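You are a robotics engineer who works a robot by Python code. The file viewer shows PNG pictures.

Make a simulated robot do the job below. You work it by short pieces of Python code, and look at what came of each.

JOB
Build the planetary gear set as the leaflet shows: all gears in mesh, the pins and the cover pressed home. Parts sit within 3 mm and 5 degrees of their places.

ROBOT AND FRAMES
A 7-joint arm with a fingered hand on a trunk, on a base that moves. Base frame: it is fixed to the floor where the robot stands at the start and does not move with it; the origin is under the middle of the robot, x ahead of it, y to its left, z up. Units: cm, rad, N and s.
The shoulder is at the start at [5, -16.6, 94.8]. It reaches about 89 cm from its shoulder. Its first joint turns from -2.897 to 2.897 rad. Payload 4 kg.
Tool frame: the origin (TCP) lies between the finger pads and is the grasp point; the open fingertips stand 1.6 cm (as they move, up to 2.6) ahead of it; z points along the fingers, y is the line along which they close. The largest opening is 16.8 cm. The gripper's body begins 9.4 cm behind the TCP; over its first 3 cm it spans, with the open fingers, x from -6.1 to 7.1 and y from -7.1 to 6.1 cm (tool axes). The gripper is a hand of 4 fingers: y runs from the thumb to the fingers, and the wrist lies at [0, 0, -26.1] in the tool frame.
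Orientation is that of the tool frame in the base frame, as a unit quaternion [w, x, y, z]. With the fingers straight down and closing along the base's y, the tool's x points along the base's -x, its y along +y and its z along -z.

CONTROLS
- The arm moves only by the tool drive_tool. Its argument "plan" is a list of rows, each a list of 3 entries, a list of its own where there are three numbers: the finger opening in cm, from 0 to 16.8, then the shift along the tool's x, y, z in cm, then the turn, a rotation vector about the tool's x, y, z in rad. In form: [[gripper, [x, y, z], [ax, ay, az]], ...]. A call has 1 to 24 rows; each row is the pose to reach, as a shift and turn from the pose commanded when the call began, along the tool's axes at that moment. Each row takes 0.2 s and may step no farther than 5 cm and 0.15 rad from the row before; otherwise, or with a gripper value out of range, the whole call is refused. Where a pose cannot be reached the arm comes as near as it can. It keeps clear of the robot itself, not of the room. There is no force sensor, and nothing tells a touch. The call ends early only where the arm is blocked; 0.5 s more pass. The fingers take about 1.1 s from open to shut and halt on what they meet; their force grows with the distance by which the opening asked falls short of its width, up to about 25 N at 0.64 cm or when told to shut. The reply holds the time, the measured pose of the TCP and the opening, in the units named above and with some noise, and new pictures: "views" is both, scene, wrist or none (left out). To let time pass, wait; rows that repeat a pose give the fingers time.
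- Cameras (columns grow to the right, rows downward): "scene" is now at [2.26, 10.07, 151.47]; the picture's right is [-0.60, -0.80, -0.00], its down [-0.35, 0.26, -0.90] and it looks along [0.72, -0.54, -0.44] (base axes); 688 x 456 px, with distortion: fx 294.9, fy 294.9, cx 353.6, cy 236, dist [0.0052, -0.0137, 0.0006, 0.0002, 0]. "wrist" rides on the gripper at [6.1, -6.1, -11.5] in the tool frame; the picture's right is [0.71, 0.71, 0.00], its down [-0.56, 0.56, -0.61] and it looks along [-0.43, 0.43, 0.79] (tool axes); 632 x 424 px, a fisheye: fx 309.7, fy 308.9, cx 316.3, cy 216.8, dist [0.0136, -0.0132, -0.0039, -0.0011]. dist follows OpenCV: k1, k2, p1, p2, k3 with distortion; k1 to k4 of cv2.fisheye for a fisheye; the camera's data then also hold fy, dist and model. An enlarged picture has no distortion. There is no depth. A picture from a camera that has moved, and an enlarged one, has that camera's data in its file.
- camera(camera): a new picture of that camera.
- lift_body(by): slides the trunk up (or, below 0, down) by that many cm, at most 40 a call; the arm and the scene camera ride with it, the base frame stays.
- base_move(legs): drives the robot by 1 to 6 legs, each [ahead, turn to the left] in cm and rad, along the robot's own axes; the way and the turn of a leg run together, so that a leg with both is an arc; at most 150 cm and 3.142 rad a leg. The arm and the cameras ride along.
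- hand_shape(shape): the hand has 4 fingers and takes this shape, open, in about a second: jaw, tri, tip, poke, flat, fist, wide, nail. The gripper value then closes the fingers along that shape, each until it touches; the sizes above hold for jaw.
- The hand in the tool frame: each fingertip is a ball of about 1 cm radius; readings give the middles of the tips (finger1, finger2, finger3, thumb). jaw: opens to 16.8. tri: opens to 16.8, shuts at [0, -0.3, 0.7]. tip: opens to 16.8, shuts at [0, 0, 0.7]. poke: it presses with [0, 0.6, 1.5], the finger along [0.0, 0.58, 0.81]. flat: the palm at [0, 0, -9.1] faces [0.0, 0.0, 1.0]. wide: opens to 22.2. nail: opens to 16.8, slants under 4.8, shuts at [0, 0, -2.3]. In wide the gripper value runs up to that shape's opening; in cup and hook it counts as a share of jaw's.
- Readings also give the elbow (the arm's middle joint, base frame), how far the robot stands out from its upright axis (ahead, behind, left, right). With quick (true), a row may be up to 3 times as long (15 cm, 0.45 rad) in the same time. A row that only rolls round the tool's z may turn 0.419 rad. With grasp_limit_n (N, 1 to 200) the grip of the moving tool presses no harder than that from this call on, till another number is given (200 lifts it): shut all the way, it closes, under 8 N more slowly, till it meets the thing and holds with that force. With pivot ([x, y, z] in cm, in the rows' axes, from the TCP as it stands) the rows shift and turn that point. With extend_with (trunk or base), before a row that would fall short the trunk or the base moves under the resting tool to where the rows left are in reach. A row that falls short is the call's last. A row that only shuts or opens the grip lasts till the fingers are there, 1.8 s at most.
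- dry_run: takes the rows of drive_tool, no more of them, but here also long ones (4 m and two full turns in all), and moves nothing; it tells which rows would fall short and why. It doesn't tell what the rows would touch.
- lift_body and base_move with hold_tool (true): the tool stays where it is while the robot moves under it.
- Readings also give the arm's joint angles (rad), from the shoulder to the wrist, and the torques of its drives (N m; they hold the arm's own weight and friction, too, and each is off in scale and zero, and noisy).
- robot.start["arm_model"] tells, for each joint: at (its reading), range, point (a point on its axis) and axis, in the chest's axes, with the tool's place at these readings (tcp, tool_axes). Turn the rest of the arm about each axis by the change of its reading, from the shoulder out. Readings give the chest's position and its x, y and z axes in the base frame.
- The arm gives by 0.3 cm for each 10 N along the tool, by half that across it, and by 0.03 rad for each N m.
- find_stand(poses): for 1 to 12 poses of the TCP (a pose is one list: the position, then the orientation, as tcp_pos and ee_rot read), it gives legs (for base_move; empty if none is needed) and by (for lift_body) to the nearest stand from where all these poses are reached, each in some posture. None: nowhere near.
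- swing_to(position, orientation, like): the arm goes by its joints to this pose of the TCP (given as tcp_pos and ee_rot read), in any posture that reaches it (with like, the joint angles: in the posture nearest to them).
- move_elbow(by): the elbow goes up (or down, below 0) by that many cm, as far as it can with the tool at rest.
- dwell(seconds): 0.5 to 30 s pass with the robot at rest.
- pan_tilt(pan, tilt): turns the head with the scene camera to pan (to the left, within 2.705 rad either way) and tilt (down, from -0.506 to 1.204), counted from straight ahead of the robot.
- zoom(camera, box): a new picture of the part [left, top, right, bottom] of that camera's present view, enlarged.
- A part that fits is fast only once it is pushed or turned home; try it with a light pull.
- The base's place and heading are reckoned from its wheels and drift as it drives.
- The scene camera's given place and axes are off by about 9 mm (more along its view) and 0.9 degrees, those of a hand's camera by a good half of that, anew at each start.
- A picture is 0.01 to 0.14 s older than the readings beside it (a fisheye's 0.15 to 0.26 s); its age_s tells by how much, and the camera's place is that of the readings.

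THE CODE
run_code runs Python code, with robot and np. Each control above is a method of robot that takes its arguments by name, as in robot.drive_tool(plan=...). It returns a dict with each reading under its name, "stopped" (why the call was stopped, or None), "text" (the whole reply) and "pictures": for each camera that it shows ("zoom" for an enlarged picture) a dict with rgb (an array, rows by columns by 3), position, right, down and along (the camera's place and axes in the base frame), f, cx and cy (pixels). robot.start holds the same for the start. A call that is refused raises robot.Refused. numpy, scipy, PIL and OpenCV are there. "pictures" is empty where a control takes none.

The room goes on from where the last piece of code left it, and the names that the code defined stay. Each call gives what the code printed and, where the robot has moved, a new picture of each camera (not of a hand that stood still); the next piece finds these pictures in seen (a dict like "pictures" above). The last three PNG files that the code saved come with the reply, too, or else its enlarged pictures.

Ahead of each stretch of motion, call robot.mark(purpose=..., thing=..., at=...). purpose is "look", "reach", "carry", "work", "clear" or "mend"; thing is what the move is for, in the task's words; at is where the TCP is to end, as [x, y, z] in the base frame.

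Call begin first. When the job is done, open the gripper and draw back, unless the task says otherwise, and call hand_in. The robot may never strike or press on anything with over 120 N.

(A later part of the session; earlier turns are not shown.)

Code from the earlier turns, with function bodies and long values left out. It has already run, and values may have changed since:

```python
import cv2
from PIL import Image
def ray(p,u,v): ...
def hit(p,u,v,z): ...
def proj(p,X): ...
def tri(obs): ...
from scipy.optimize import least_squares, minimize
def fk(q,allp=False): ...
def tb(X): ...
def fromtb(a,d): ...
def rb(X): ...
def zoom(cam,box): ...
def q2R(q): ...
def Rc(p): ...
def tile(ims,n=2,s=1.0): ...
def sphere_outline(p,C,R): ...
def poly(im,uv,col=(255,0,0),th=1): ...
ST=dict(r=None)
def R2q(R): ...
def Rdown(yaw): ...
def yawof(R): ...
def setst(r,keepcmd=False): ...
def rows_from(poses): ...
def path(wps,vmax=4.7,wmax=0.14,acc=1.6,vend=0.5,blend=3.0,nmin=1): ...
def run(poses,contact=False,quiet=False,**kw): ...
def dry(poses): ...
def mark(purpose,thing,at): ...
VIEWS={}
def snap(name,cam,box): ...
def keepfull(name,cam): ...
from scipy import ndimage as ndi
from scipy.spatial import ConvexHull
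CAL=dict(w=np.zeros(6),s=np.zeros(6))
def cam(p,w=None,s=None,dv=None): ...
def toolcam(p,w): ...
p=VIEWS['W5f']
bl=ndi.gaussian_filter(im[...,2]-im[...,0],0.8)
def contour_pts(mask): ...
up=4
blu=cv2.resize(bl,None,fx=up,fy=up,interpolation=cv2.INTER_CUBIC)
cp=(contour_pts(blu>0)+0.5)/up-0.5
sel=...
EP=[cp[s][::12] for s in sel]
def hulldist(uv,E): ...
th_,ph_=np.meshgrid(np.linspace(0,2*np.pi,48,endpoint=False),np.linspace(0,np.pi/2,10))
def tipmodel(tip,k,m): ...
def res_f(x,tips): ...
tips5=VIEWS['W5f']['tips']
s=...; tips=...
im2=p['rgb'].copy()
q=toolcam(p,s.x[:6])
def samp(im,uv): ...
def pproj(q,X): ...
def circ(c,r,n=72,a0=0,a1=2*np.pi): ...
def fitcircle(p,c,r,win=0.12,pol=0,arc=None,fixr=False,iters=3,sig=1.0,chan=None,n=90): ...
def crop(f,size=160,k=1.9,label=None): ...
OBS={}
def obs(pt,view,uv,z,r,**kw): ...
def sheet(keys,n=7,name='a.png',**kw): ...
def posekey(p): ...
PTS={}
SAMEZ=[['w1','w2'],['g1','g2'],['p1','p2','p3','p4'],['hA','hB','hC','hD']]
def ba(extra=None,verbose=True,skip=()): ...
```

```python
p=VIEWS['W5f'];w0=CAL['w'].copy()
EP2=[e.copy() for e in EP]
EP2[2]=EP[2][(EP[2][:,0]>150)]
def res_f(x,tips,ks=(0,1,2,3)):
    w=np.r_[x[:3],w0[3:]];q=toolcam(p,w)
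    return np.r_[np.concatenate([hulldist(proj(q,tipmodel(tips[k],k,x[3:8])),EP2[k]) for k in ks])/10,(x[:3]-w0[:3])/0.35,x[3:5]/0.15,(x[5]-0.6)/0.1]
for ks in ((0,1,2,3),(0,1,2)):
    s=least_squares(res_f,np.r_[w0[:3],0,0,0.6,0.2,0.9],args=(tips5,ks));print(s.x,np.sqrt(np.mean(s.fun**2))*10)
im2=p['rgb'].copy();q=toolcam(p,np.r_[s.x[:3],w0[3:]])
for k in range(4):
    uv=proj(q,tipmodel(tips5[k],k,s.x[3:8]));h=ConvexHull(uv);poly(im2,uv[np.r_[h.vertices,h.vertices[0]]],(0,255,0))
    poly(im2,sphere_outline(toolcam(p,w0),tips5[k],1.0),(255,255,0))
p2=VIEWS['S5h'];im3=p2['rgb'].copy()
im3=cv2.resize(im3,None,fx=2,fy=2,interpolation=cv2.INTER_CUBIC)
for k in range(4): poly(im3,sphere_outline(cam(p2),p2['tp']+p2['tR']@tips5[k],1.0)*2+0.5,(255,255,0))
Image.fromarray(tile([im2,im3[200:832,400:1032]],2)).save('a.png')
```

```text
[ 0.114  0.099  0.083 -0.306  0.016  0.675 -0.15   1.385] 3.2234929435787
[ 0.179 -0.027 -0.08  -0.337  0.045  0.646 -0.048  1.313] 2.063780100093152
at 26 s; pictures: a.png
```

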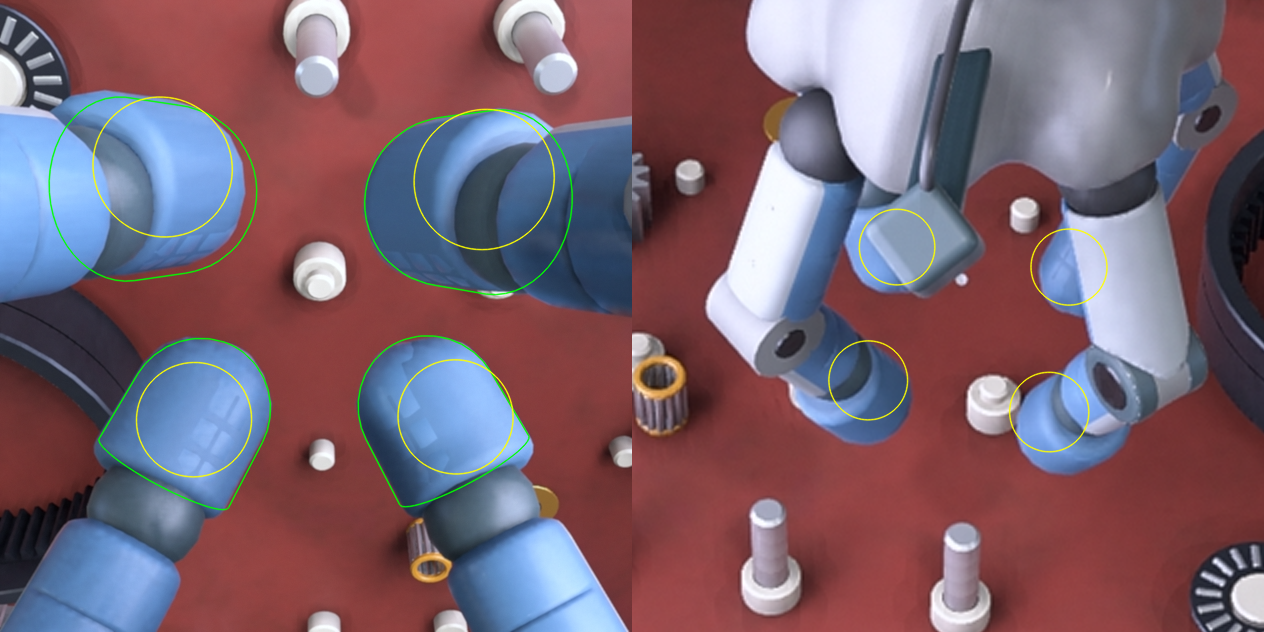

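```python
def extra1(w,s,P):
    return np.array([((w[0]+w[1])*0.7071-0.12)/0.05,((w[0]-w[1])*0.7071-0.1)/0.25,(w[2]-0.0)/0.3])
so=ba(extra1)
p2=VIEWS['S5h'];q=cam(p2)
print('cam proj',proj(q,cam(VIEWS['W5a'])['position']),'tcp',proj(q,p2['tp']),'dot',((961-632+400)/2,(280+200)/2))
def ortho(p,c,half=2.0,res=0.01,z=None):
    q=cam(p);n=int(2*half/res);g=(np.arange(n)-n/2+0.5)*res
    X=np.stack(np.broadcast_arrays(c[0]+g[None,:],c[1]-g[:,None],c[2] if z is None else z),-1);uv=pproj(q,X).astype(np.float32)
    return cv2.remap(p['rgb'],uv[...,0],uv[...,1],cv2.INTER_CUBIC)
def overlay(p,curves,c,half=110,s=3):
    q=cam(p);uv0=proj(q,c)[0];M=np.array([[s,0,s*(half-uv0[0])],[0,s,s*(half-uv0[1])]],float)
    im=cv2.warpAffine(p['rgb'],M,(int(2*half*s),int(2*half*s)),flags=cv2.INTER_CUBIC)
    cols=[(0,255,0),(255,255,0),(0,255,255),(255,0,255),(255,128,0),(255,0,0)]
    for i,cv_ in enumerate(curves):
        uv=proj(q,cv_)*s+M[:,2]
        if len(uv)>20:
            for j in range(0,len(uv)-2,4): poly(im,uv[j:j+3],cols[i%6])
        else: poly(im,uv,cols[i%6])
    return im
P4=PTS['p4'];zt=PTS['w1'][2]-0.1
cv_=[circ(P4,0.38),circ(P4-[0,0,0.12],0.5),circ([P4[0],P4[1],zt+0.9],0.5),circ([P4[0],P4[1],zt+0.9],0.85),circ([P4[0],P4[1],zt],0.85)]
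Image.fromarray(tile([overlay(VIEWS['W5a'],cv_,P4-[0,0,2],100,3),overlay(VIEWS['T4a'],cv_,P4-[0,0,2],50,6)])).save('a.png')
```

```text
w [ 0.093  0.07   0.065  0.     0.003 -0.001] +- [0.147 0.147 0.237 0.002 0.003 0.002]
s [ 0.746  0.643  1.044 -0.006  0.015  0.005] +- [0.468 0.429 0.486 0.006 0.005 0.004]
rms 0.2 bad []
scene [150.4  -29.75 113.53] [0.001 0.001 0.001] [-0.  0.  0.]
wrist [150.4  -29.75 113.53] [ 0.001 -0.    -0.003] [ 0. -0. -0.]
wrist [206.96 -57.76  97.93] [-0.002 -0.001  0.001] [-0.  0.  0.]
g1 [184.341 -55.996  87.217] +- [0.1  0.17 0.28] [np.float64(0.816), np.float64(0.772), np.float64(0.827)]
g2 [178.783 -60.273  87.215] +- [0.1  0.16 0.29] [np.float64(0.801), np.float64(0.777), np.float64(0.82)]
hA [138.388 -46.441  87.332] +- [0.13 0.2  0.33] [np.float64(0.405), np.float64(0.409)]
hB [142.067 -50.749  87.332] +- [0.12 0.21 0.33] [np.float64(0.401), np.float64(0.403)]
p1 [223.44  -58.245  89.205] +- [0.17 0.22 0.3 ] [np.float64(0.387), np.float64(0.422)]
p3 [212.56  -57.456  89.203] +- [0.1 0.2 0.3] [np.float64(0.387), np.float64(0.376)]
p4 [207.11  -57.03   89.203] +- [0.08 0.19 0.3 ] [np.float64(0.391), np.float64(0.375)]
w1 [193.121 -54.973  85.337] +- [0.09 0.18 0.29] [np.float64(1.237), np.float64(1.236), np.float64(1.234)]
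w2 [175.04  -66.985  85.338] +- [0.12 0.16 0.29] [np.float64(1.228), np.float64(1.242), np.float64(1.23)]
cam proj [[349.507 228.779]] tcp [[373.383 253.436]] dot (364.5, 240.0)
at 26 s; pictures: a.png
```

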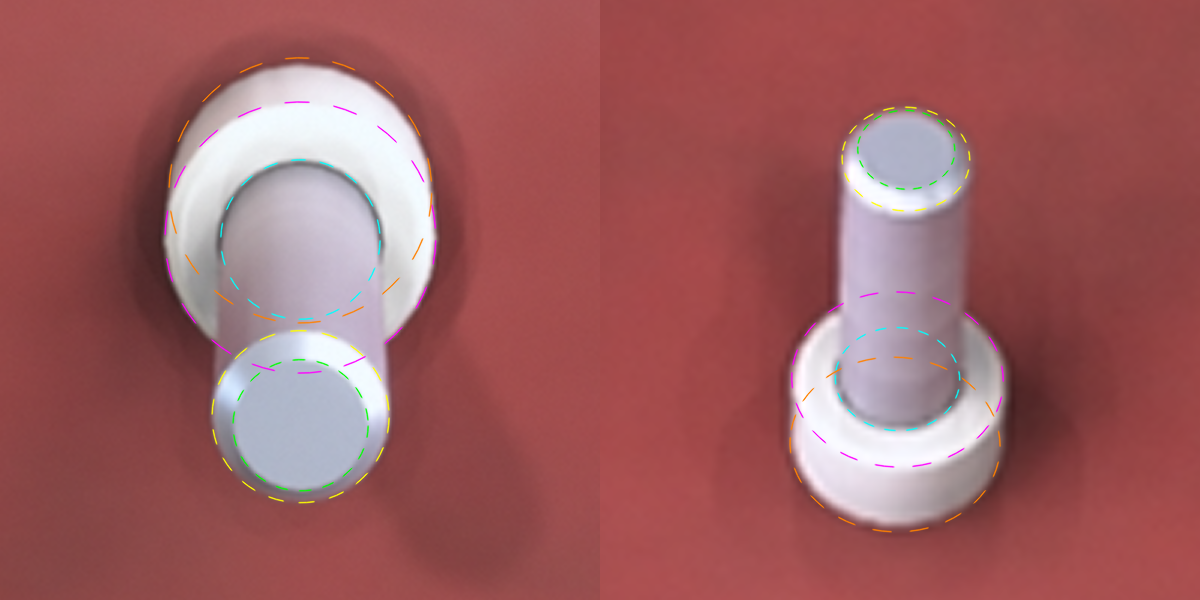

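```python
tgt=PTS['p4']+[0,0,0.0]
mark('reach','pin',tgt)
r=run(path([(tgt+[0,0,4],Rdown(0.70),3.0),(tgt,None,2.6,1.5)],blend=2))
print(r['fingertips'])
def wbox(X,h):
    q=cam(dict(VIEWS['W5'],tp=ST['p'],tR=ST['R'],dv=np.zeros(6)));u,v=proj(q,X)[0]
    u=np.clip(u,h,632-h);v=np.clip(v,h,424-h);return [u-h,v-h,u+h,v+h]
def sbox(X,h=57):
    u,v=proj(cam(VIEWS['S4']),X)[0];u=np.clip(u,h,688-h);return [u-h,v-h*0.66,u+h,v+h*0.66]
snap('W6a','wrist',wbox(tgt-[0,0,1],70));snap('W6b','wrist',wbox(PTS['p3'],70));snap('S6','scene',sbox(tgt))
Image.fromarray(tile([VIEWS[k]['rgb'] for k in ('W6a','W6b')])).save('a.png');Image.fromarray(tile([VIEWS['S6']['rgb']],1,1.5)).save('b.png')
```

```text
t 27.9 tcp [207.   -57.03  89.38] err [-0.11 -0.    0.18] rot err [ 0.001 -0.002 -0.004] tilt [0.002 0.001] yaw 0.696 grip 2.56 rows 6
[[1.42, -0.07, 0.38], [0.02, 1.4, 0.35], [-1.44, 0.0, 0.3], [0.06, -1.81, 0.37]]
at 28 s; pictures: scene, wrist, a.png, b.png
```

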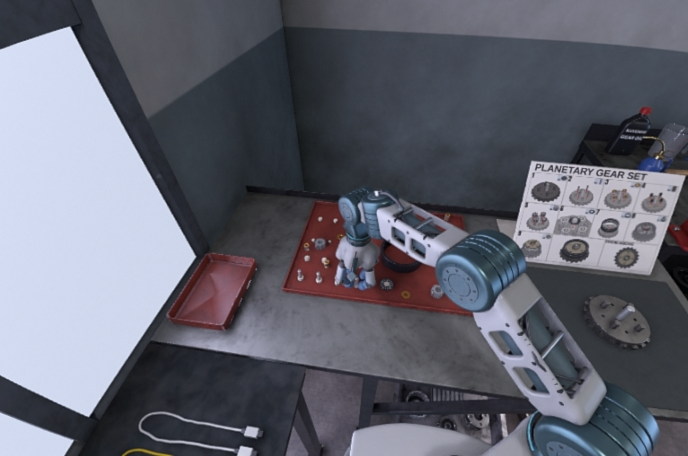

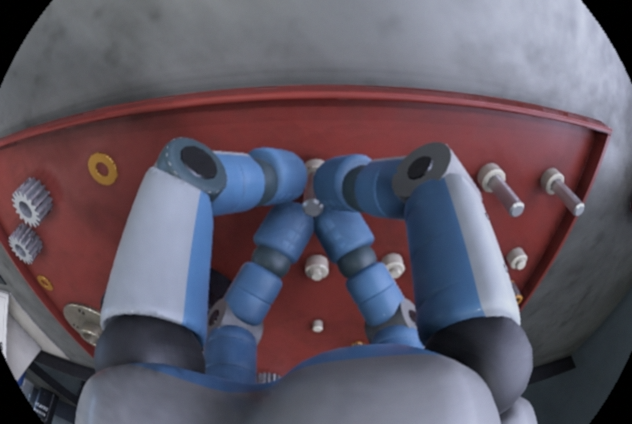

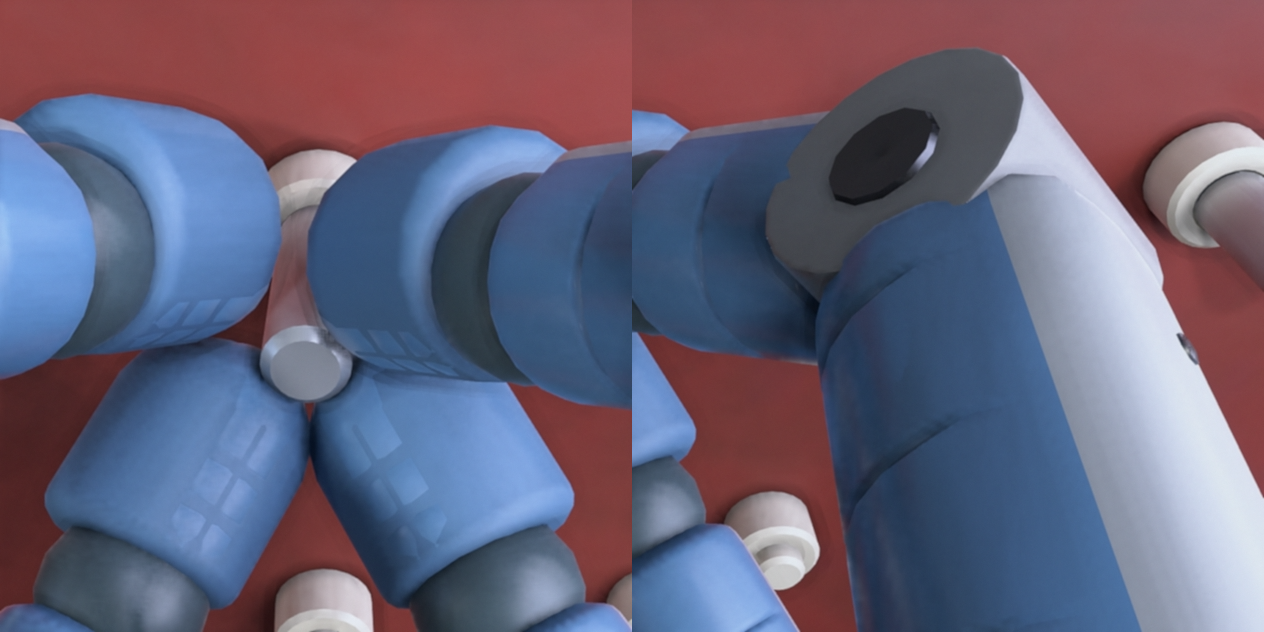

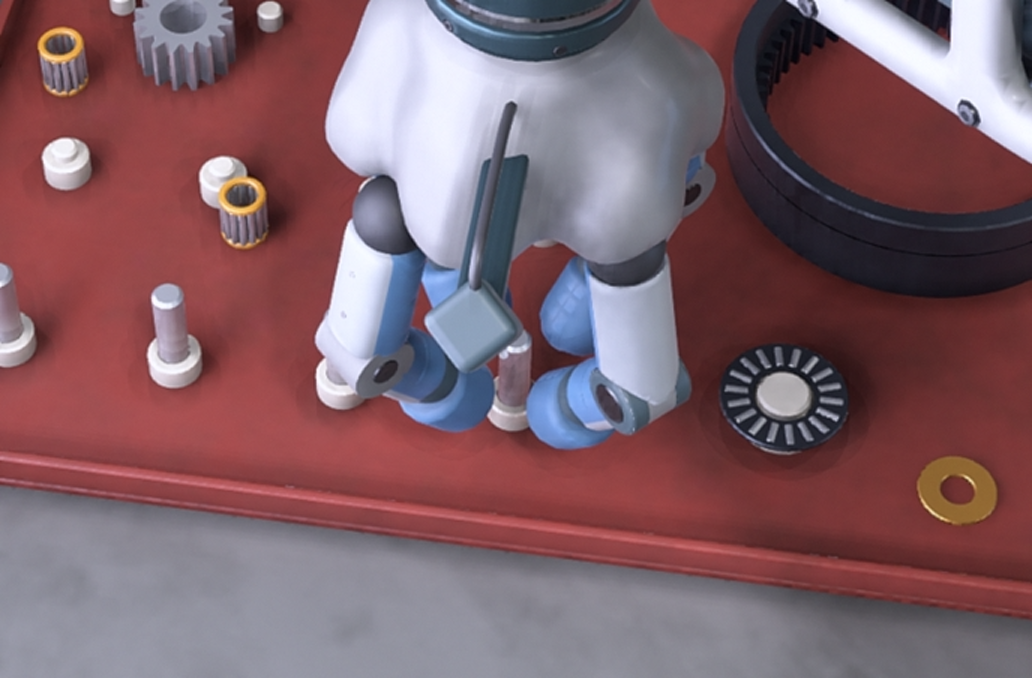

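```python
snap('W6a2','wrist',wbox(tgt-[0,0,1],70));snap('S62','scene',sbox(tgt))
print(VIEWS['W6a2']['age_s'],VIEWS['S62']['age_s'],VIEWS['W6a']['age_s'],VIEWS['S6']['age_s'])
Image.fromarray(tile([VIEWS[k]['rgb'] for k in ('W6a2','S62')])).save('a.png')
print(r['text'])
rr=robot.dry_run(plan=[[2.6,[0,0,0],[0,0,0]]]);print(rr['text'])
```

```text
0.233 0.028 0.233 0.028
clock: 27.9
tcp_pos: [207.0, -57.03, 89.38]
ee_rot: [0.0, 0.94, 0.341, 0.001]
grip_width: 2.56
shape: jaw
fingertips: [[1.42, -0.07, 0.38], [0.02, 1.4, 0.35], [-1.44, 0.0, 0.3], [0.06, -1.81, 0.37]]
joint angles: [0.939, -1.751, 0.946, 0.977, -0.002, 1.218, 0.023]
joint torques: [0.98, -0.96, -11.8, -8.38, -0.07, -0.04, 0.15]
elbow: [188.29, -35.8, 121.74]
joints allow a turn about the tool's z of: [2.967, -2.967]
trunk travel left (down, up): [-58.1, 0.9]
robot x, y, heading: [187.92, -3.83, -1.661]
stands out: [57.2, 26.4, 29.9, 26.7]
chest position: [187.87, -3.81, 109.28]
chest axes: [[-0.0914, -0.9958, 0.0], [0.9958, -0.0914, -0.0001], [0.0001, 0.0, 1.0]]
head pan, tilt: [0.15, 0.798]
every row is in reach
fingertips at the last pose, as now bent (base frame): [[208.7, -55.7, 88.7], [208.5, -58.6, 88.7], [205.5, -58.4, 88.7], [205.7, -55.4, 88.7]]
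at 28 s; pictures: scene, wrist, a.png
```

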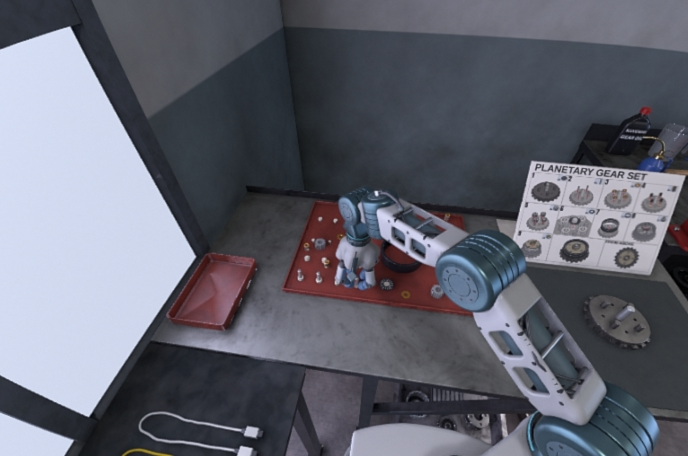

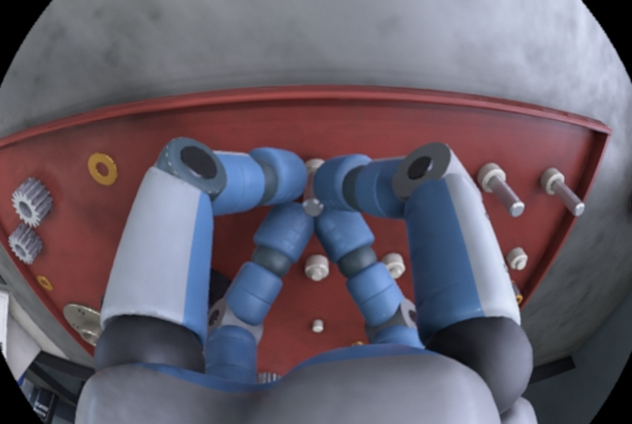

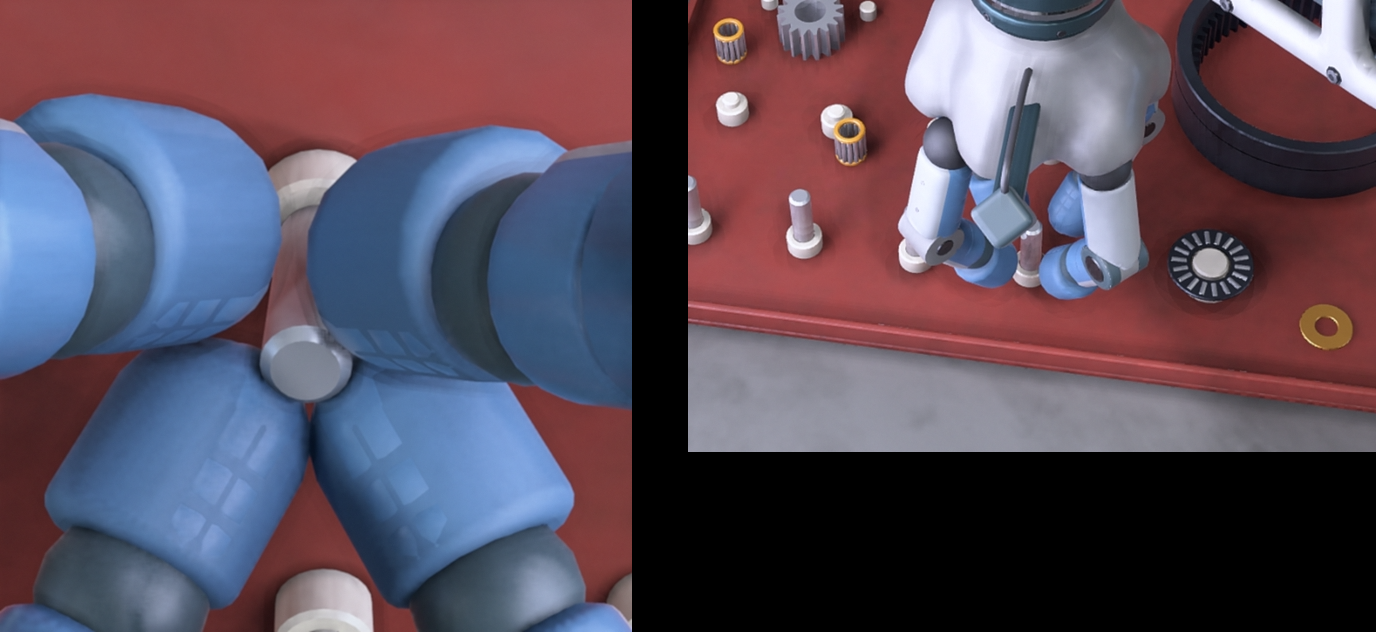

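```python
r=robot.dwell(seconds=0.5);setst(r);print(r['text'])
for k in ('W6a','W6b','W6a2','S6','S62'): VIEWS.pop(k)
snap('W6a','wrist',wbox(tgt-[0,0,1],70));snap('S6','scene',sbox(tgt))
Image.fromarray(tile([VIEWS[k]['rgb'] for k in ('W6a','S6')])).save('a.png')
```

```text
clock: 28.6
tcp_pos: [207.01, -57.04, 89.37]
ee_rot: [0.0, 0.94, 0.341, 0.001]
grip_width: 2.67
shape: jaw
fingertips: [[2.17, -0.01, 0.56], [-0.03, 2.2, 0.56], [-2.17, -0.01, 0.58], [-0.03, -2.25, 0.6]]
joint angles: [0.939, -1.749, 0.946, 0.976, -0.002, 1.218, 0.023]
joint torques: [0.4, -0.55, -11.53, -8.56, 0.0, 0.03, 0.13]
elbow: [188.29, -35.8, 121.74]
trunk travel left (down, up): [-58.1, 0.9]
robot x, y, heading: [187.92, -3.83, -1.661]
stands out: [57.2, 26.4, 29.9, 26.7]
chest position: [187.87, -3.81, 109.28]
chest axes: [[-0.0914, -0.9958, 0.0], [0.9958, -0.0914, -0.0001], [0.0001, 0.0, 1.0]]
head pan, tilt: [0.15, 0.798]
at 29 s; pictures: scene, wrist, a.png
```

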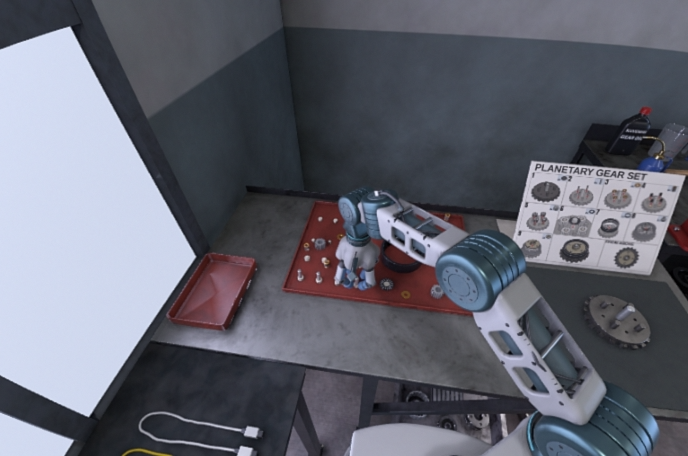

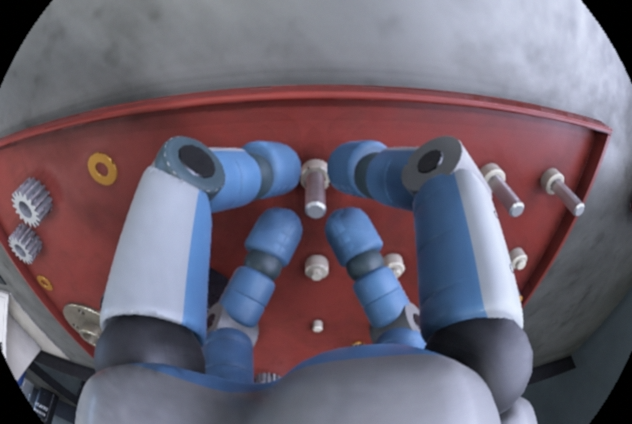

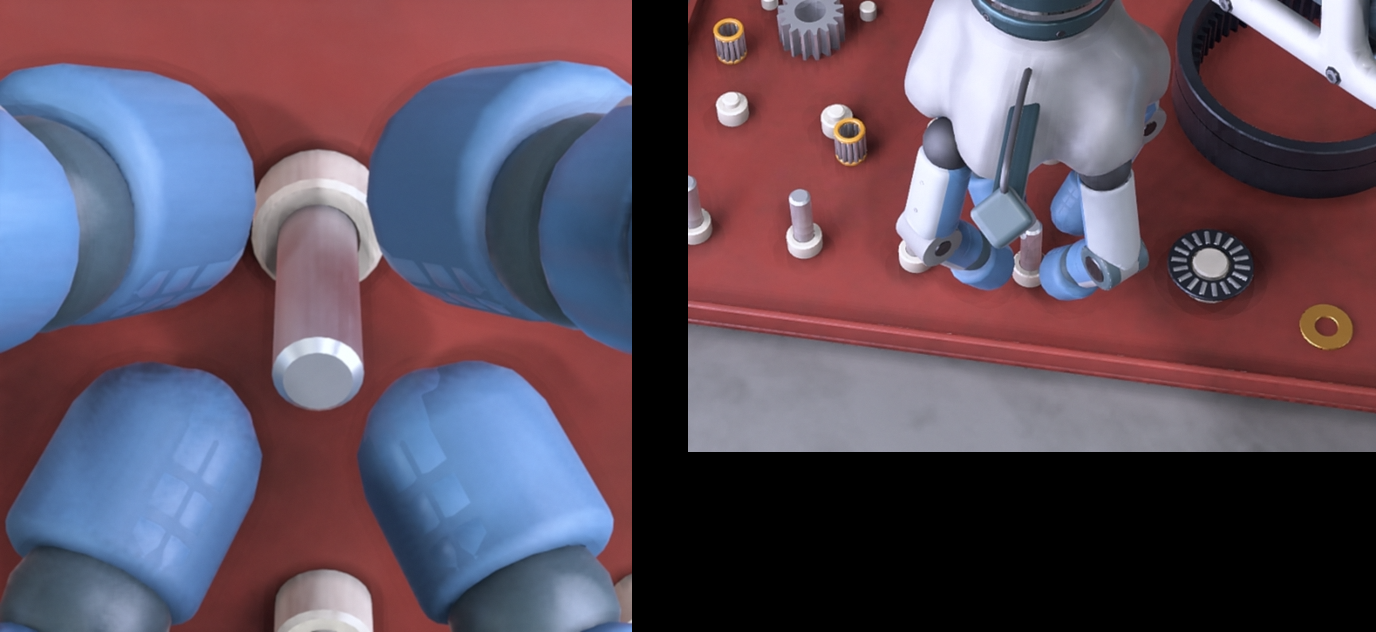

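```python
FEAT=dict(w1=dict(r=1.235,win=0.15,chan=[0,1,0],pol=-1),w2=dict(r=1.235,win=0.15,chan=[0,1,0],pol=-1),g1=dict(r=0.81,win=0.1,pol=1),g2=dict(r=0.81,win=0.1,pol=1))
for k in '1234': FEAT['p'+k]=dict(r=0.38,win=0.06)
for k in 'ABCD': FEAT['h'+k]=dict(r=0.405,win=0.12,pol=1)
def see(tag,pts,h=52,cam_='wrist',**kw):
    keys=[]
    for n in pts:
        v=tag+'_'+n;snap(v,cam_,wbox(PTS[n],h) if cam_=='wrist' else sbox(PTS[n]))
        F=dict(FEAT[n]);F.update(kw);r_=F.pop('r');obs(n,v,PTS[n],None,r_,**F);keys.append((n,v))
        f=OBS[(n,v)];print(n,'d',(f['c']-PTS[n]).round(3)[:2],'r %.3f mad %.3f'%(f['r'],f['mad']))
    return keys
PTS['p2']=(PTS['p1']+PTS['p3'])/2
obs('p2','T4a',(201.5,304),89.2,0.38,win=0.06)
k=see('W6',['p4','p2','p1','w1','w2','g1','g2'])
sheet(k+[('p2','T4a')],4,size=220)
```

```text
p4 d [ 0.008 -0.104] r 0.381 mad 0.003
p2 d [ 0.009 -0.025] r 0.446 mad 0.006
p1 d [-0.021 -0.042] r 0.440 mad 0.004
w1 d [-0.073 -0.147] r 1.248 mad 0.006
w2 d [-0.149 -0.16 ] r 1.259 mad 0.014
g1 d [-0.132 -0.14 ] r 0.839 mad 0.004
g2 d [-0.155 -0.148] r 0.837 mad 0.005
at 29 s; pictures: a.png
```

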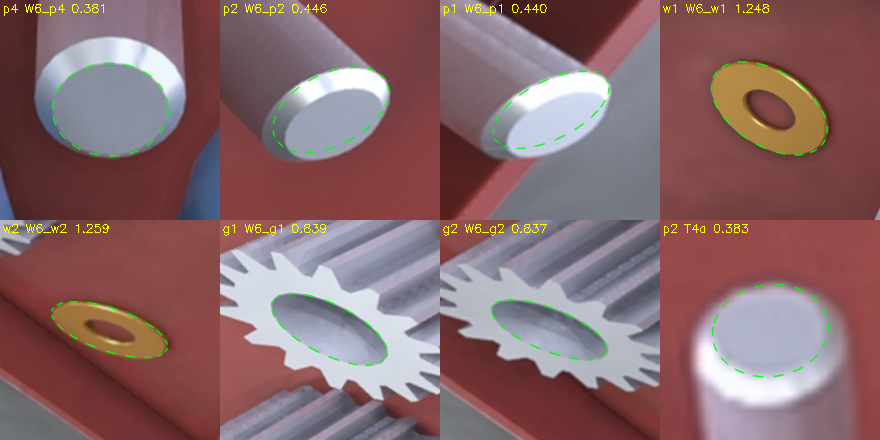

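```python
def coarse(p,c,circles,rng_=0.3,step=0.02,chan=None):
    """circles: (r,dz,pol); returns best centre"""
    q=cam(p);im=p['rgb'].astype(np.float32)
    if chan is not None: im=(im@np.array(chan,np.float32))[...,None]
    im=cv2.GaussianBlur(im,(0,0),1.2).reshape(im.shape)
    g=np.arange(-rng_,rng_+1e-6,step);OX,OY=np.meshgrid(g,g);Oo=np.c_[OX.ravel(),OY.ravel(),0*OX.ravel()]
    t=np.linspace(0,2*np.pi,40,endpoint=False);D=np.c_[np.cos(t),np.sin(t),0*t];sc=0
    e=max(0.02,1.2*np.linalg.norm(np.array(c)-q['position'])/p['f'])
    for r_,dz,pol in circles:
        B=np.array(c)+[0,0,dz]+Oo[:,None,:]
        d=samp(im,pproj(q,B+(r_+e)*D))-samp(im,pproj(q,B+(r_-e)*D))
        d=np.linalg.norm(d,axis=2) if pol==0 else np.clip(pol*d.mean(2),0,None)
        sc=sc+np.sqrt(d+1).mean(1)
    return np.array(c)+Oo[sc.argmax()]
CO=dict(p=[(0.38,0,0),(0.5,-0.12,0)],h=[(0.405,0,1)],g=[(0.82,0,1)],w=[(1.235,0,-1)])
def refit(n,v,rng_=0.3,c=None,**kw):
    F=dict(FEAT[n]);F.update(kw);r_=F.pop('r');c=coarse(VIEWS[v],PTS[n] if c is None else c,CO.get(n,CO.get(n[0])),rng_,max(0.02,rng_/20),F.get('chan'))
    if n[0]=='p': F['win']=0.04
    f=obs(n,v,c,None,r_,**F);print(n,'d',(f['c']-PTS[n]).round(3)[:2],'r %.3f mad %.3f'%(f['r'],f['mad']));return (n,v)
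def see(tag,pts,h=52,cam_='wrist',rng_=0.3,**kw):
    keys=[]
    for n in pts:
        v=tag+'_'+n;snap(v,cam_,wbox(PTS[n],h) if cam_=='wrist' else sbox(PTS[n]));keys.append(refit(n,v,rng_,**kw))
    return keys
k=[refit('p2','W6_p2'),refit('p1','W6_p1'),refit('p1','W5b')]
sheet(k,4,size=220)
OBS[('p4','W6_p4')]['sg']=3
for kk in OBS:
    if kk[0][0]=='w' and kk[1][0]=='W': OBS[kk]['sg']=max(OBS[kk].get('sg',1),2)
so=ba(extra1)
def totool(X): return ST['R'].T@(np.array(X)-ST['p'])
print(totool(PTS['p4']))
```

```text
p2 d [ 0.093 -0.183] r 0.379 mad 0.001
p1 d [ 0.134 -0.218] r 0.383 mad 0.002
p1 d [ 0.01  -0.032] r 0.399 mad 0.002
w [ 0.074  0.085  0.048 -0.001  0.001 -0.001] +- [0.144 0.145 0.234 0.002 0.002 0.002]
s [ 1.069  0.598  0.691 -0.01   0.018  0.002] +- [0.399 0.415 0.424 0.005 0.004 0.003]
rms 0.28 bad []
scene [150.4  -29.75 113.53] [0.001 0.001 0.001] [-0.  0.  0.]
wrist [150.4  -29.75 113.53] [ 0.002 -0.001 -0.004] [ 0. -0. -0.]
wrist [206.96 -57.76  97.93] [ 0.004 -0.028  0.018] [-0.001  0.     0.   ]
wrist [207.01 -57.04  89.37] [-0.008  0.028 -0.014] [ 0. -0.  0.]
g1 [184.403 -56.097  87.379] +- [0.09 0.16 0.26] [np.float64(0.813), np.float64(0.772), np.float64(0.824), np.float64(0.831)]
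g2 [178.841 -60.363  87.379] +- [0.1  0.15 0.26] [np.float64(0.799), np.float64(0.777), np.float64(0.817), np.float64(0.831)]
hA [138.458 -46.553  87.411] +- [0.11 0.19 0.32] [np.float64(0.405), np.float64(0.408)]
hB [142.133 -50.866  87.413] +- [0.1  0.19 0.31] [np.float64(0.401), np.float64(0.403)]
p1 [223.332 -58.339  89.381] +- [0.12 0.21 0.26] [np.float64(0.384), np.float64(0.396), np.float64(0.377)]
p2 [217.939 -57.935  89.377] +- [0.09 0.21 0.26] [np.float64(0.381), np.float64(0.374)]
p3 [212.514 -57.518  89.378] +- [0.08 0.2  0.26] [np.float64(0.385), np.float64(0.374)]
p4 [207.097 -57.093  89.376] +- [0.07 0.19 0.26] [np.float64(0.389), np.float64(0.373), np.float64(0.377)]
w1 [193.163 -55.085  85.511] +- [0.08 0.17 0.26] [np.float64(1.232), np.float64(1.235), np.float64(1.229), np.float64(1.236)]
w2 [175.08  -67.079  85.513] +- [0.11 0.15 0.26] [np.float64(1.225), np.float64(1.241), np.float64(1.227), np.float64(1.251)]
[ 0.033  0.097 -0.006]
at 29 s; pictures: a.png
```

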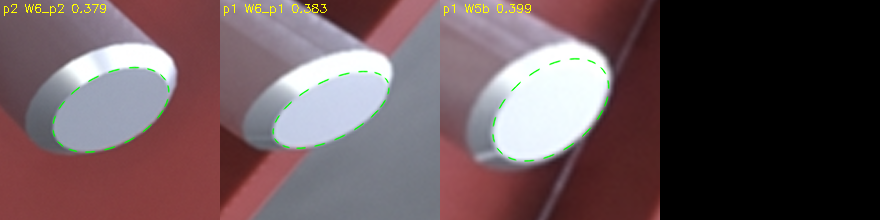

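```python
tgt=PTS['p4']+[0,0,-0.1]
mark('reach','pin',tgt)
R_=ST['cR']
r=run([(tgt,R_,2.6),(tgt,R_,0),(tgt,R_,0),(tgt,R_,0)],grasp_limit_n=7)
print(r['fingertips'],r['joint torques'])
snap('W7a','wrist',wbox(tgt-[0,0,1],70));snap('S7','scene',sbox(tgt))
Image.fromarray(tile([VIEWS[k]['rgb'] for k in ('W7a','S7')])).save('a.png')
```

```text
t 30.1 tcp [207.17 -56.91  89.41] err [0.07 0.18 0.13] rot err [0. 0. 0.] tilt [0.002 0.001] yaw 0.696 grip 0.7 rows 4
[[1.2, 0.03, 0.57], [-0.05, 1.36, 0.65], [-1.27, 0.03, 0.7], [-0.05, -1.13, 0.58]] [0.48, -0.48, -11.54, -8.64, 0.03, 0.01, 0.15]
at 30 s; pictures: scene, wrist, a.png
```

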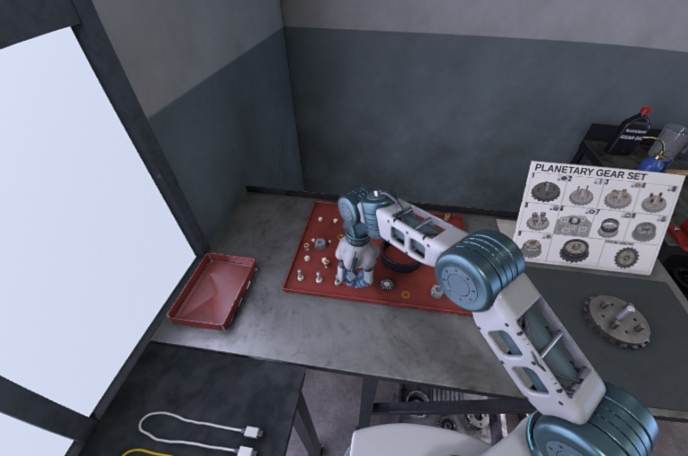

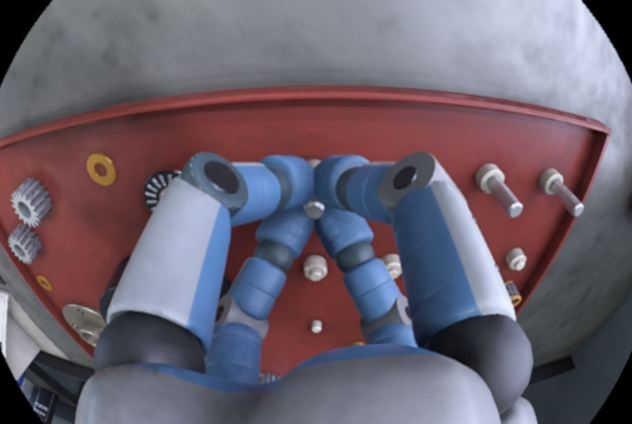

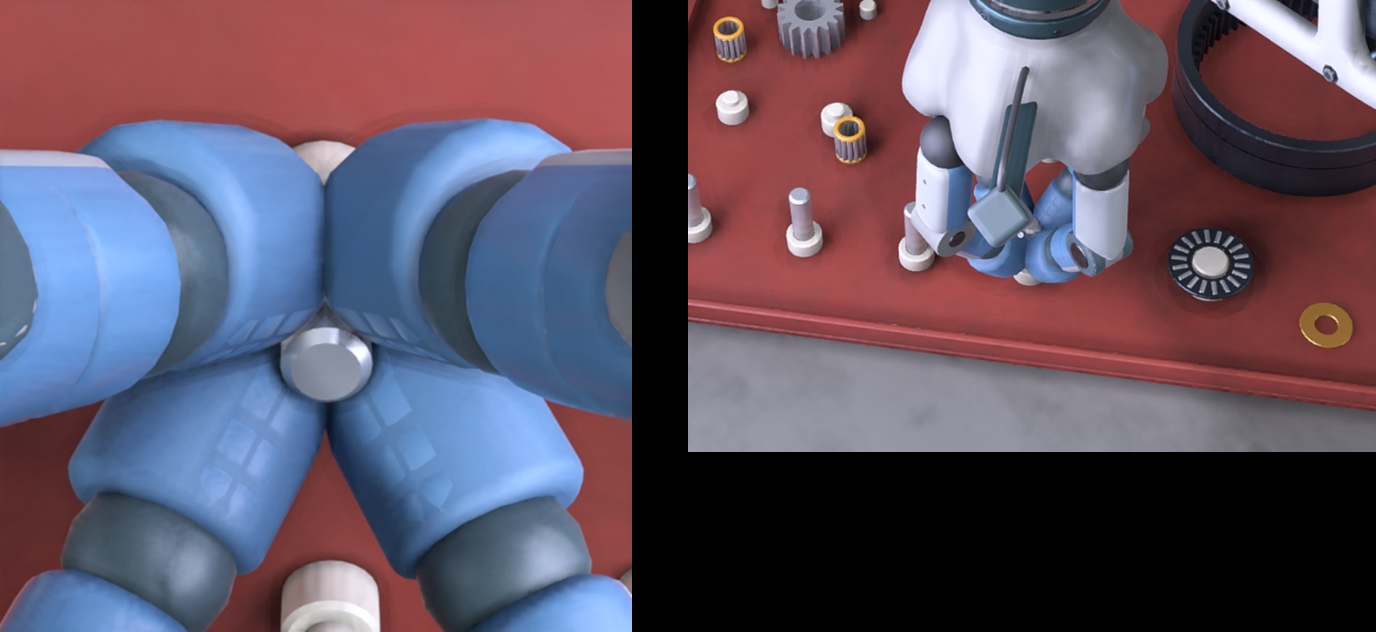

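```python
zp=PTS['hA'][2]
obs('hC','C4',(283,129.5),zp,0.405,win=0.12,pol=1);obs('hD','C4',(433,227),zp,0.405,win=0.12,pol=1)
H=np.array([fitcircle(VIEWS['C4'],hit(cam(VIEWS['C4']),*OBS[(n,'C4')]['uv'],zp),0.405,pol=1)['c'] for n in ('hA','hB','hC','hD')])
for n,h in zip('CD',H[2:]): PTS['h'+n]=h
CC=H.mean(0);print(CC,np.linalg.norm(H-CC,axis=1),np.degrees(np.arctan2((H-CC)[:,1],(H-CC)[:,0])))
c4=cam(VIEWS['C4'])
for z in (4.4,4.7,5,5.3): print('shaft',z,hit(c4,406,155,zp+z)-CC)
for z in (2.2,2.4,2.6):
    Pp=np.array([hit(c4,u,v,zp+z) for u,v in [(321,243),(254,113),(403,132),(484,263)]])-CC;print(z,Pp.mean(0),np.linalg.norm(Pp[:,:2],axis=1),np.degrees(np.arctan2(Pp[:,1],Pp[:,0])))
print(tri([(c4,321,243),(cam(VIEWS['WC4']),330,397)]),tri([(c4,254,113),(cam(VIEWS['WC4']),236,529)]))
a0=np.arctan2(*(H[0]-CC)[1::-1])
def carrier_curves(CC,a0,rp=4.2,hp=2.4,hs=5.0):
    cv_=[circ(CC,6.9),circ(CC,0.9),circ(CC+[0,0,hs],0.75),circ(CC+[0,0,hs-0.15],0.9)]
    for k in range(4):
        a=a0+np.pi/4+k*np.pi/2;c=CC+rp*np.array([np.cos(a),np.sin(a),0]);cv_+=[circ(c,0.68),circ(c+[0,0,hp],0.68)]
    return cv_
Image.fromarray(overlay(VIEWS['C4'],carrier_curves(CC,a0),CC,240,2.4)).save('a.png')
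```

```text
[138.119 -50.55   87.411] [4.007 4.021 4.007 4.024] [ 85.115  -4.504 -94.849 175.489]
shaft 4.4 [-0.225 -0.099  4.4  ]
shaft 4.7 [0.095 0.103 4.7  ]
shaft 5 [0.416 0.305 5.   ]
shaft 5.3 [0.736 0.508 5.3  ]
2.2 [0.01  0.019 2.2  ] [4.261 4.14  4.117 4.206] [  40.416  -50.276 -139.093  130.637]
2.4 [0.216 0.149 2.4  ] [4.49  4.166 3.864 4.165] [  39.975  -46.954 -138.55   127.322]
2.6 [0.421 0.278 2.6  ] [4.718 4.206 3.612 4.138] [  39.577  -43.684 -137.931  123.952]
(array([141.342, -47.8  ,  89.588]), [0.0, 0.0]) (array([140.945, -53.585,  89.765]), [0.03, 0.03])
at 30 s; pictures: a.png
```

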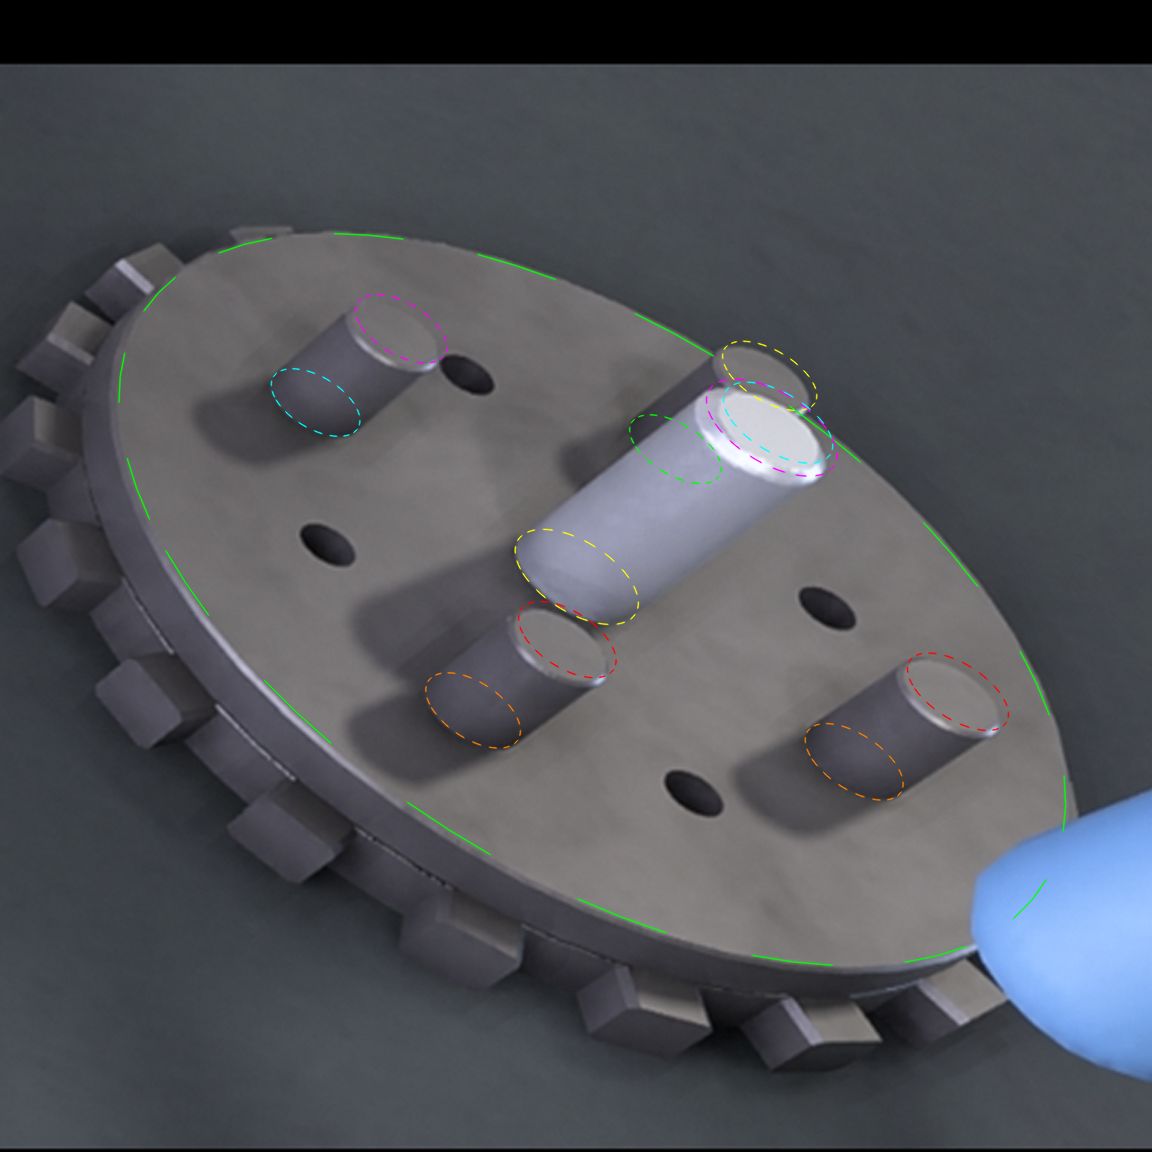

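```python
def hold(ps,n=1): return ps+[ps[-1]]*n
tgt=ST['p']+[0,0,7]
mark('carry','pin',tgt)
r=run(hold(path([(ST['p']+[0,0,1.5],None,0,0.8),(tgt,None,0)])),grasp_limit_n=25)
print(r['fingertips'])
snap('W8a','wrist',wbox(tgt-[0,0,1.5],55));snap('S8','scene',sbox(tgt-[0,0,2],40))
Image.fromarray(tile([VIEWS[k]['rgb'] for k in ('W8a','S8')])).save('a.png')
```

```text
t 31.7 tcp [207.05 -56.95  96.06] err [-0.12 -0.04 -0.35] rot err [0. 0. 0.] tilt [0.002 0.001] yaw 0.696 grip 0.74 rows 6
[[1.08, 0.1, 0.59], [-0.01, 1.29, 0.59], [-1.19, 0.03, 0.59], [-0.01, -0.95, 0.47]]
at 32 s; pictures: scene, wrist, a.png
```

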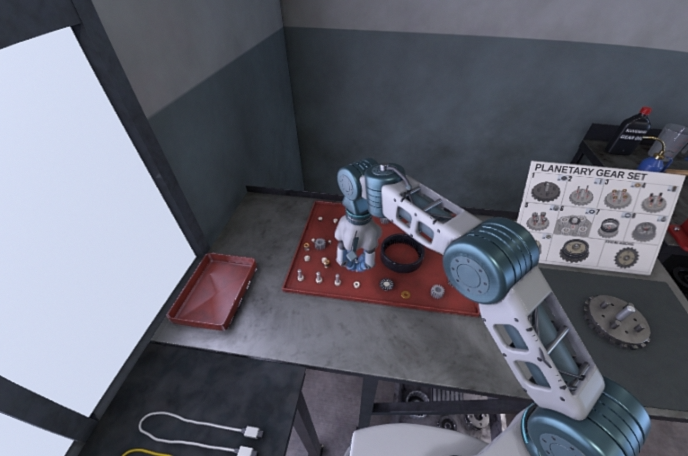

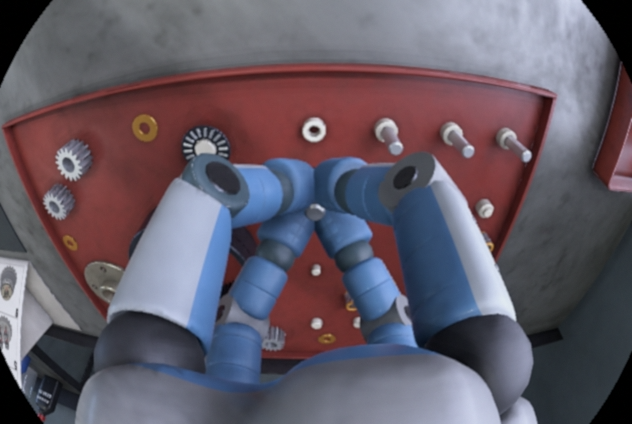

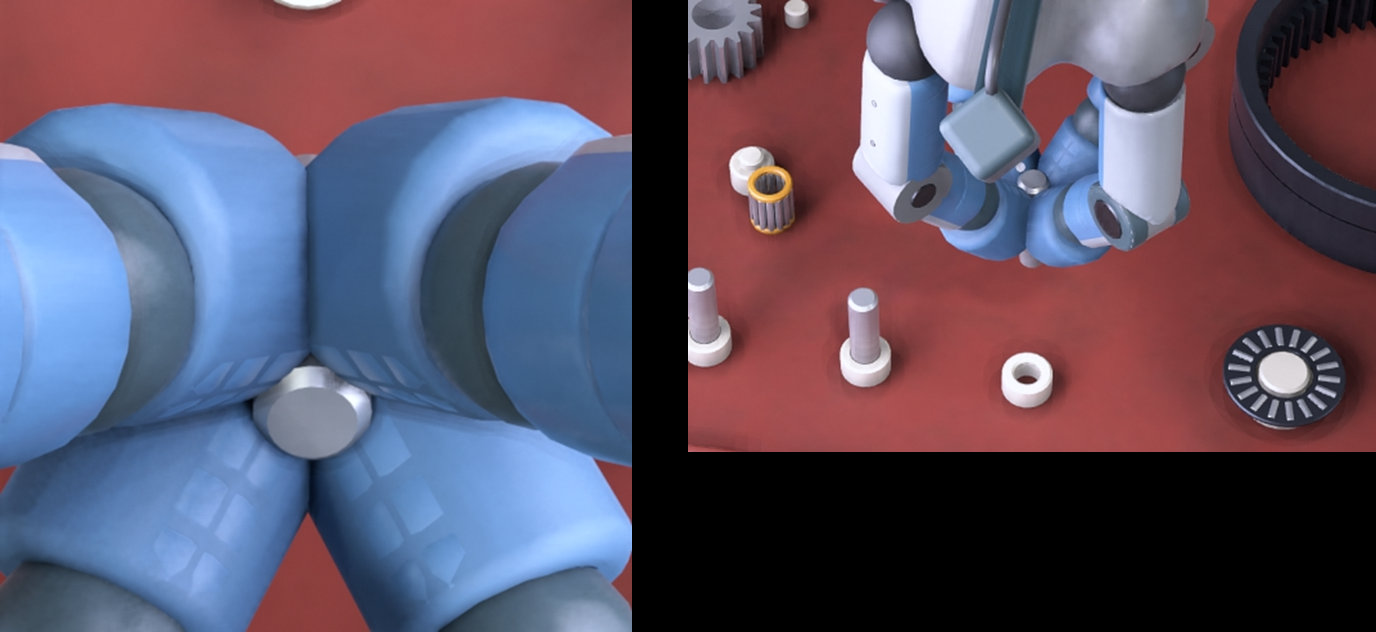

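```python
k=see('W8',['p3','p2','p1','w1','g1','g2'])
k+=[refit('p3','S8'),refit('p2','S8')]
k+=see('S8',['w1','g1'],cam_='scene')
for kk in k:
    if kk[0][0]=='w' and kk[1][0]=='W': OBS[kk]['sg']=2
sheet(k,5,size=160,name='b.png')
so=ba(extra1,verbose=False)
X0_=ST['p']+ST['R']@[-0.05,0.15,0.0]
def fitpin(v):
    c=coarse(VIEWS[v],X0_,CO['p'],0.3);return fitcircle(VIEWS[v],c,0.38,win=0.04)
f1=fitpin('W8a');f2=fitpin('S8')
top,e=tri([(cam(VIEWS['W8a']),*f1['uv']),(cam(VIEWS['S8']),*f2['uv'])]);print(totool(f1['c']),f1['r'],totool(f2['c']),f2['r'],totool(top),e)
def pincurves(top,ax,L=3.06,Ls=0.8):
    ax=np.array(ax)/np.linalg.norm(ax)
    return [circ(top,0.38),circ(top+0.12*ax,0.5),circ(top+L*ax,0.5),circ(top+(L+Ls-0.1)*ax,0.4),circ(top+(L+Ls)*ax,0.3)]
cv_=pincurves(f1['c'],[0,0,-1])
Image.fromarray(tile([overlay(VIEWS['W8a'],cv_,top-[0,0,1.6],200,1.6),overlay(VIEWS['S8'],cv_,top-[0,0,2],64,5)])).save('a.png')
```

```text
p3 d [-0.071  0.133] r 0.370 mad 0.001
p2 d [-0.121  0.128] r 0.376 mad 0.002
p1 d [-0.158  0.124] r 0.382 mad 0.002
w1 d [0.053 0.116] r 1.225 mad 0.007
g1 d [0.12  0.131] r 0.825 mad 0.003
g2 d [0.162 0.167] r 0.825 mad 0.003
p3 d [ 0.098 -0.113] r 0.380 mad 0.002
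p2 d [ 0.117 -0.112] r 0.378 mad 0.002
w1 d [-0.015 -0.129] r 1.245 mad 0.007
g1 d [-0.042 -0.162] r 0.827 mad 0.003
w [ 0.074  0.085  0.029 -0.001 -0.    -0.002] +- [0.144 0.145 0.233 0.002 0.002 0.002]
s [ 1.327  0.536  0.395 -0.011  0.021  0.001] +- [0.395 0.411 0.416 0.005 0.004 0.003]
rms 0.41 bad []
[-0.148  0.303 -0.   ] 0.38195136586130485 [-0.152  0.312 -0.   ] 0.37298772051642504 [-0.113  0.266 -0.07 ] [0.0, 0.0]
at 32 s; pictures: b.png, a.png
```

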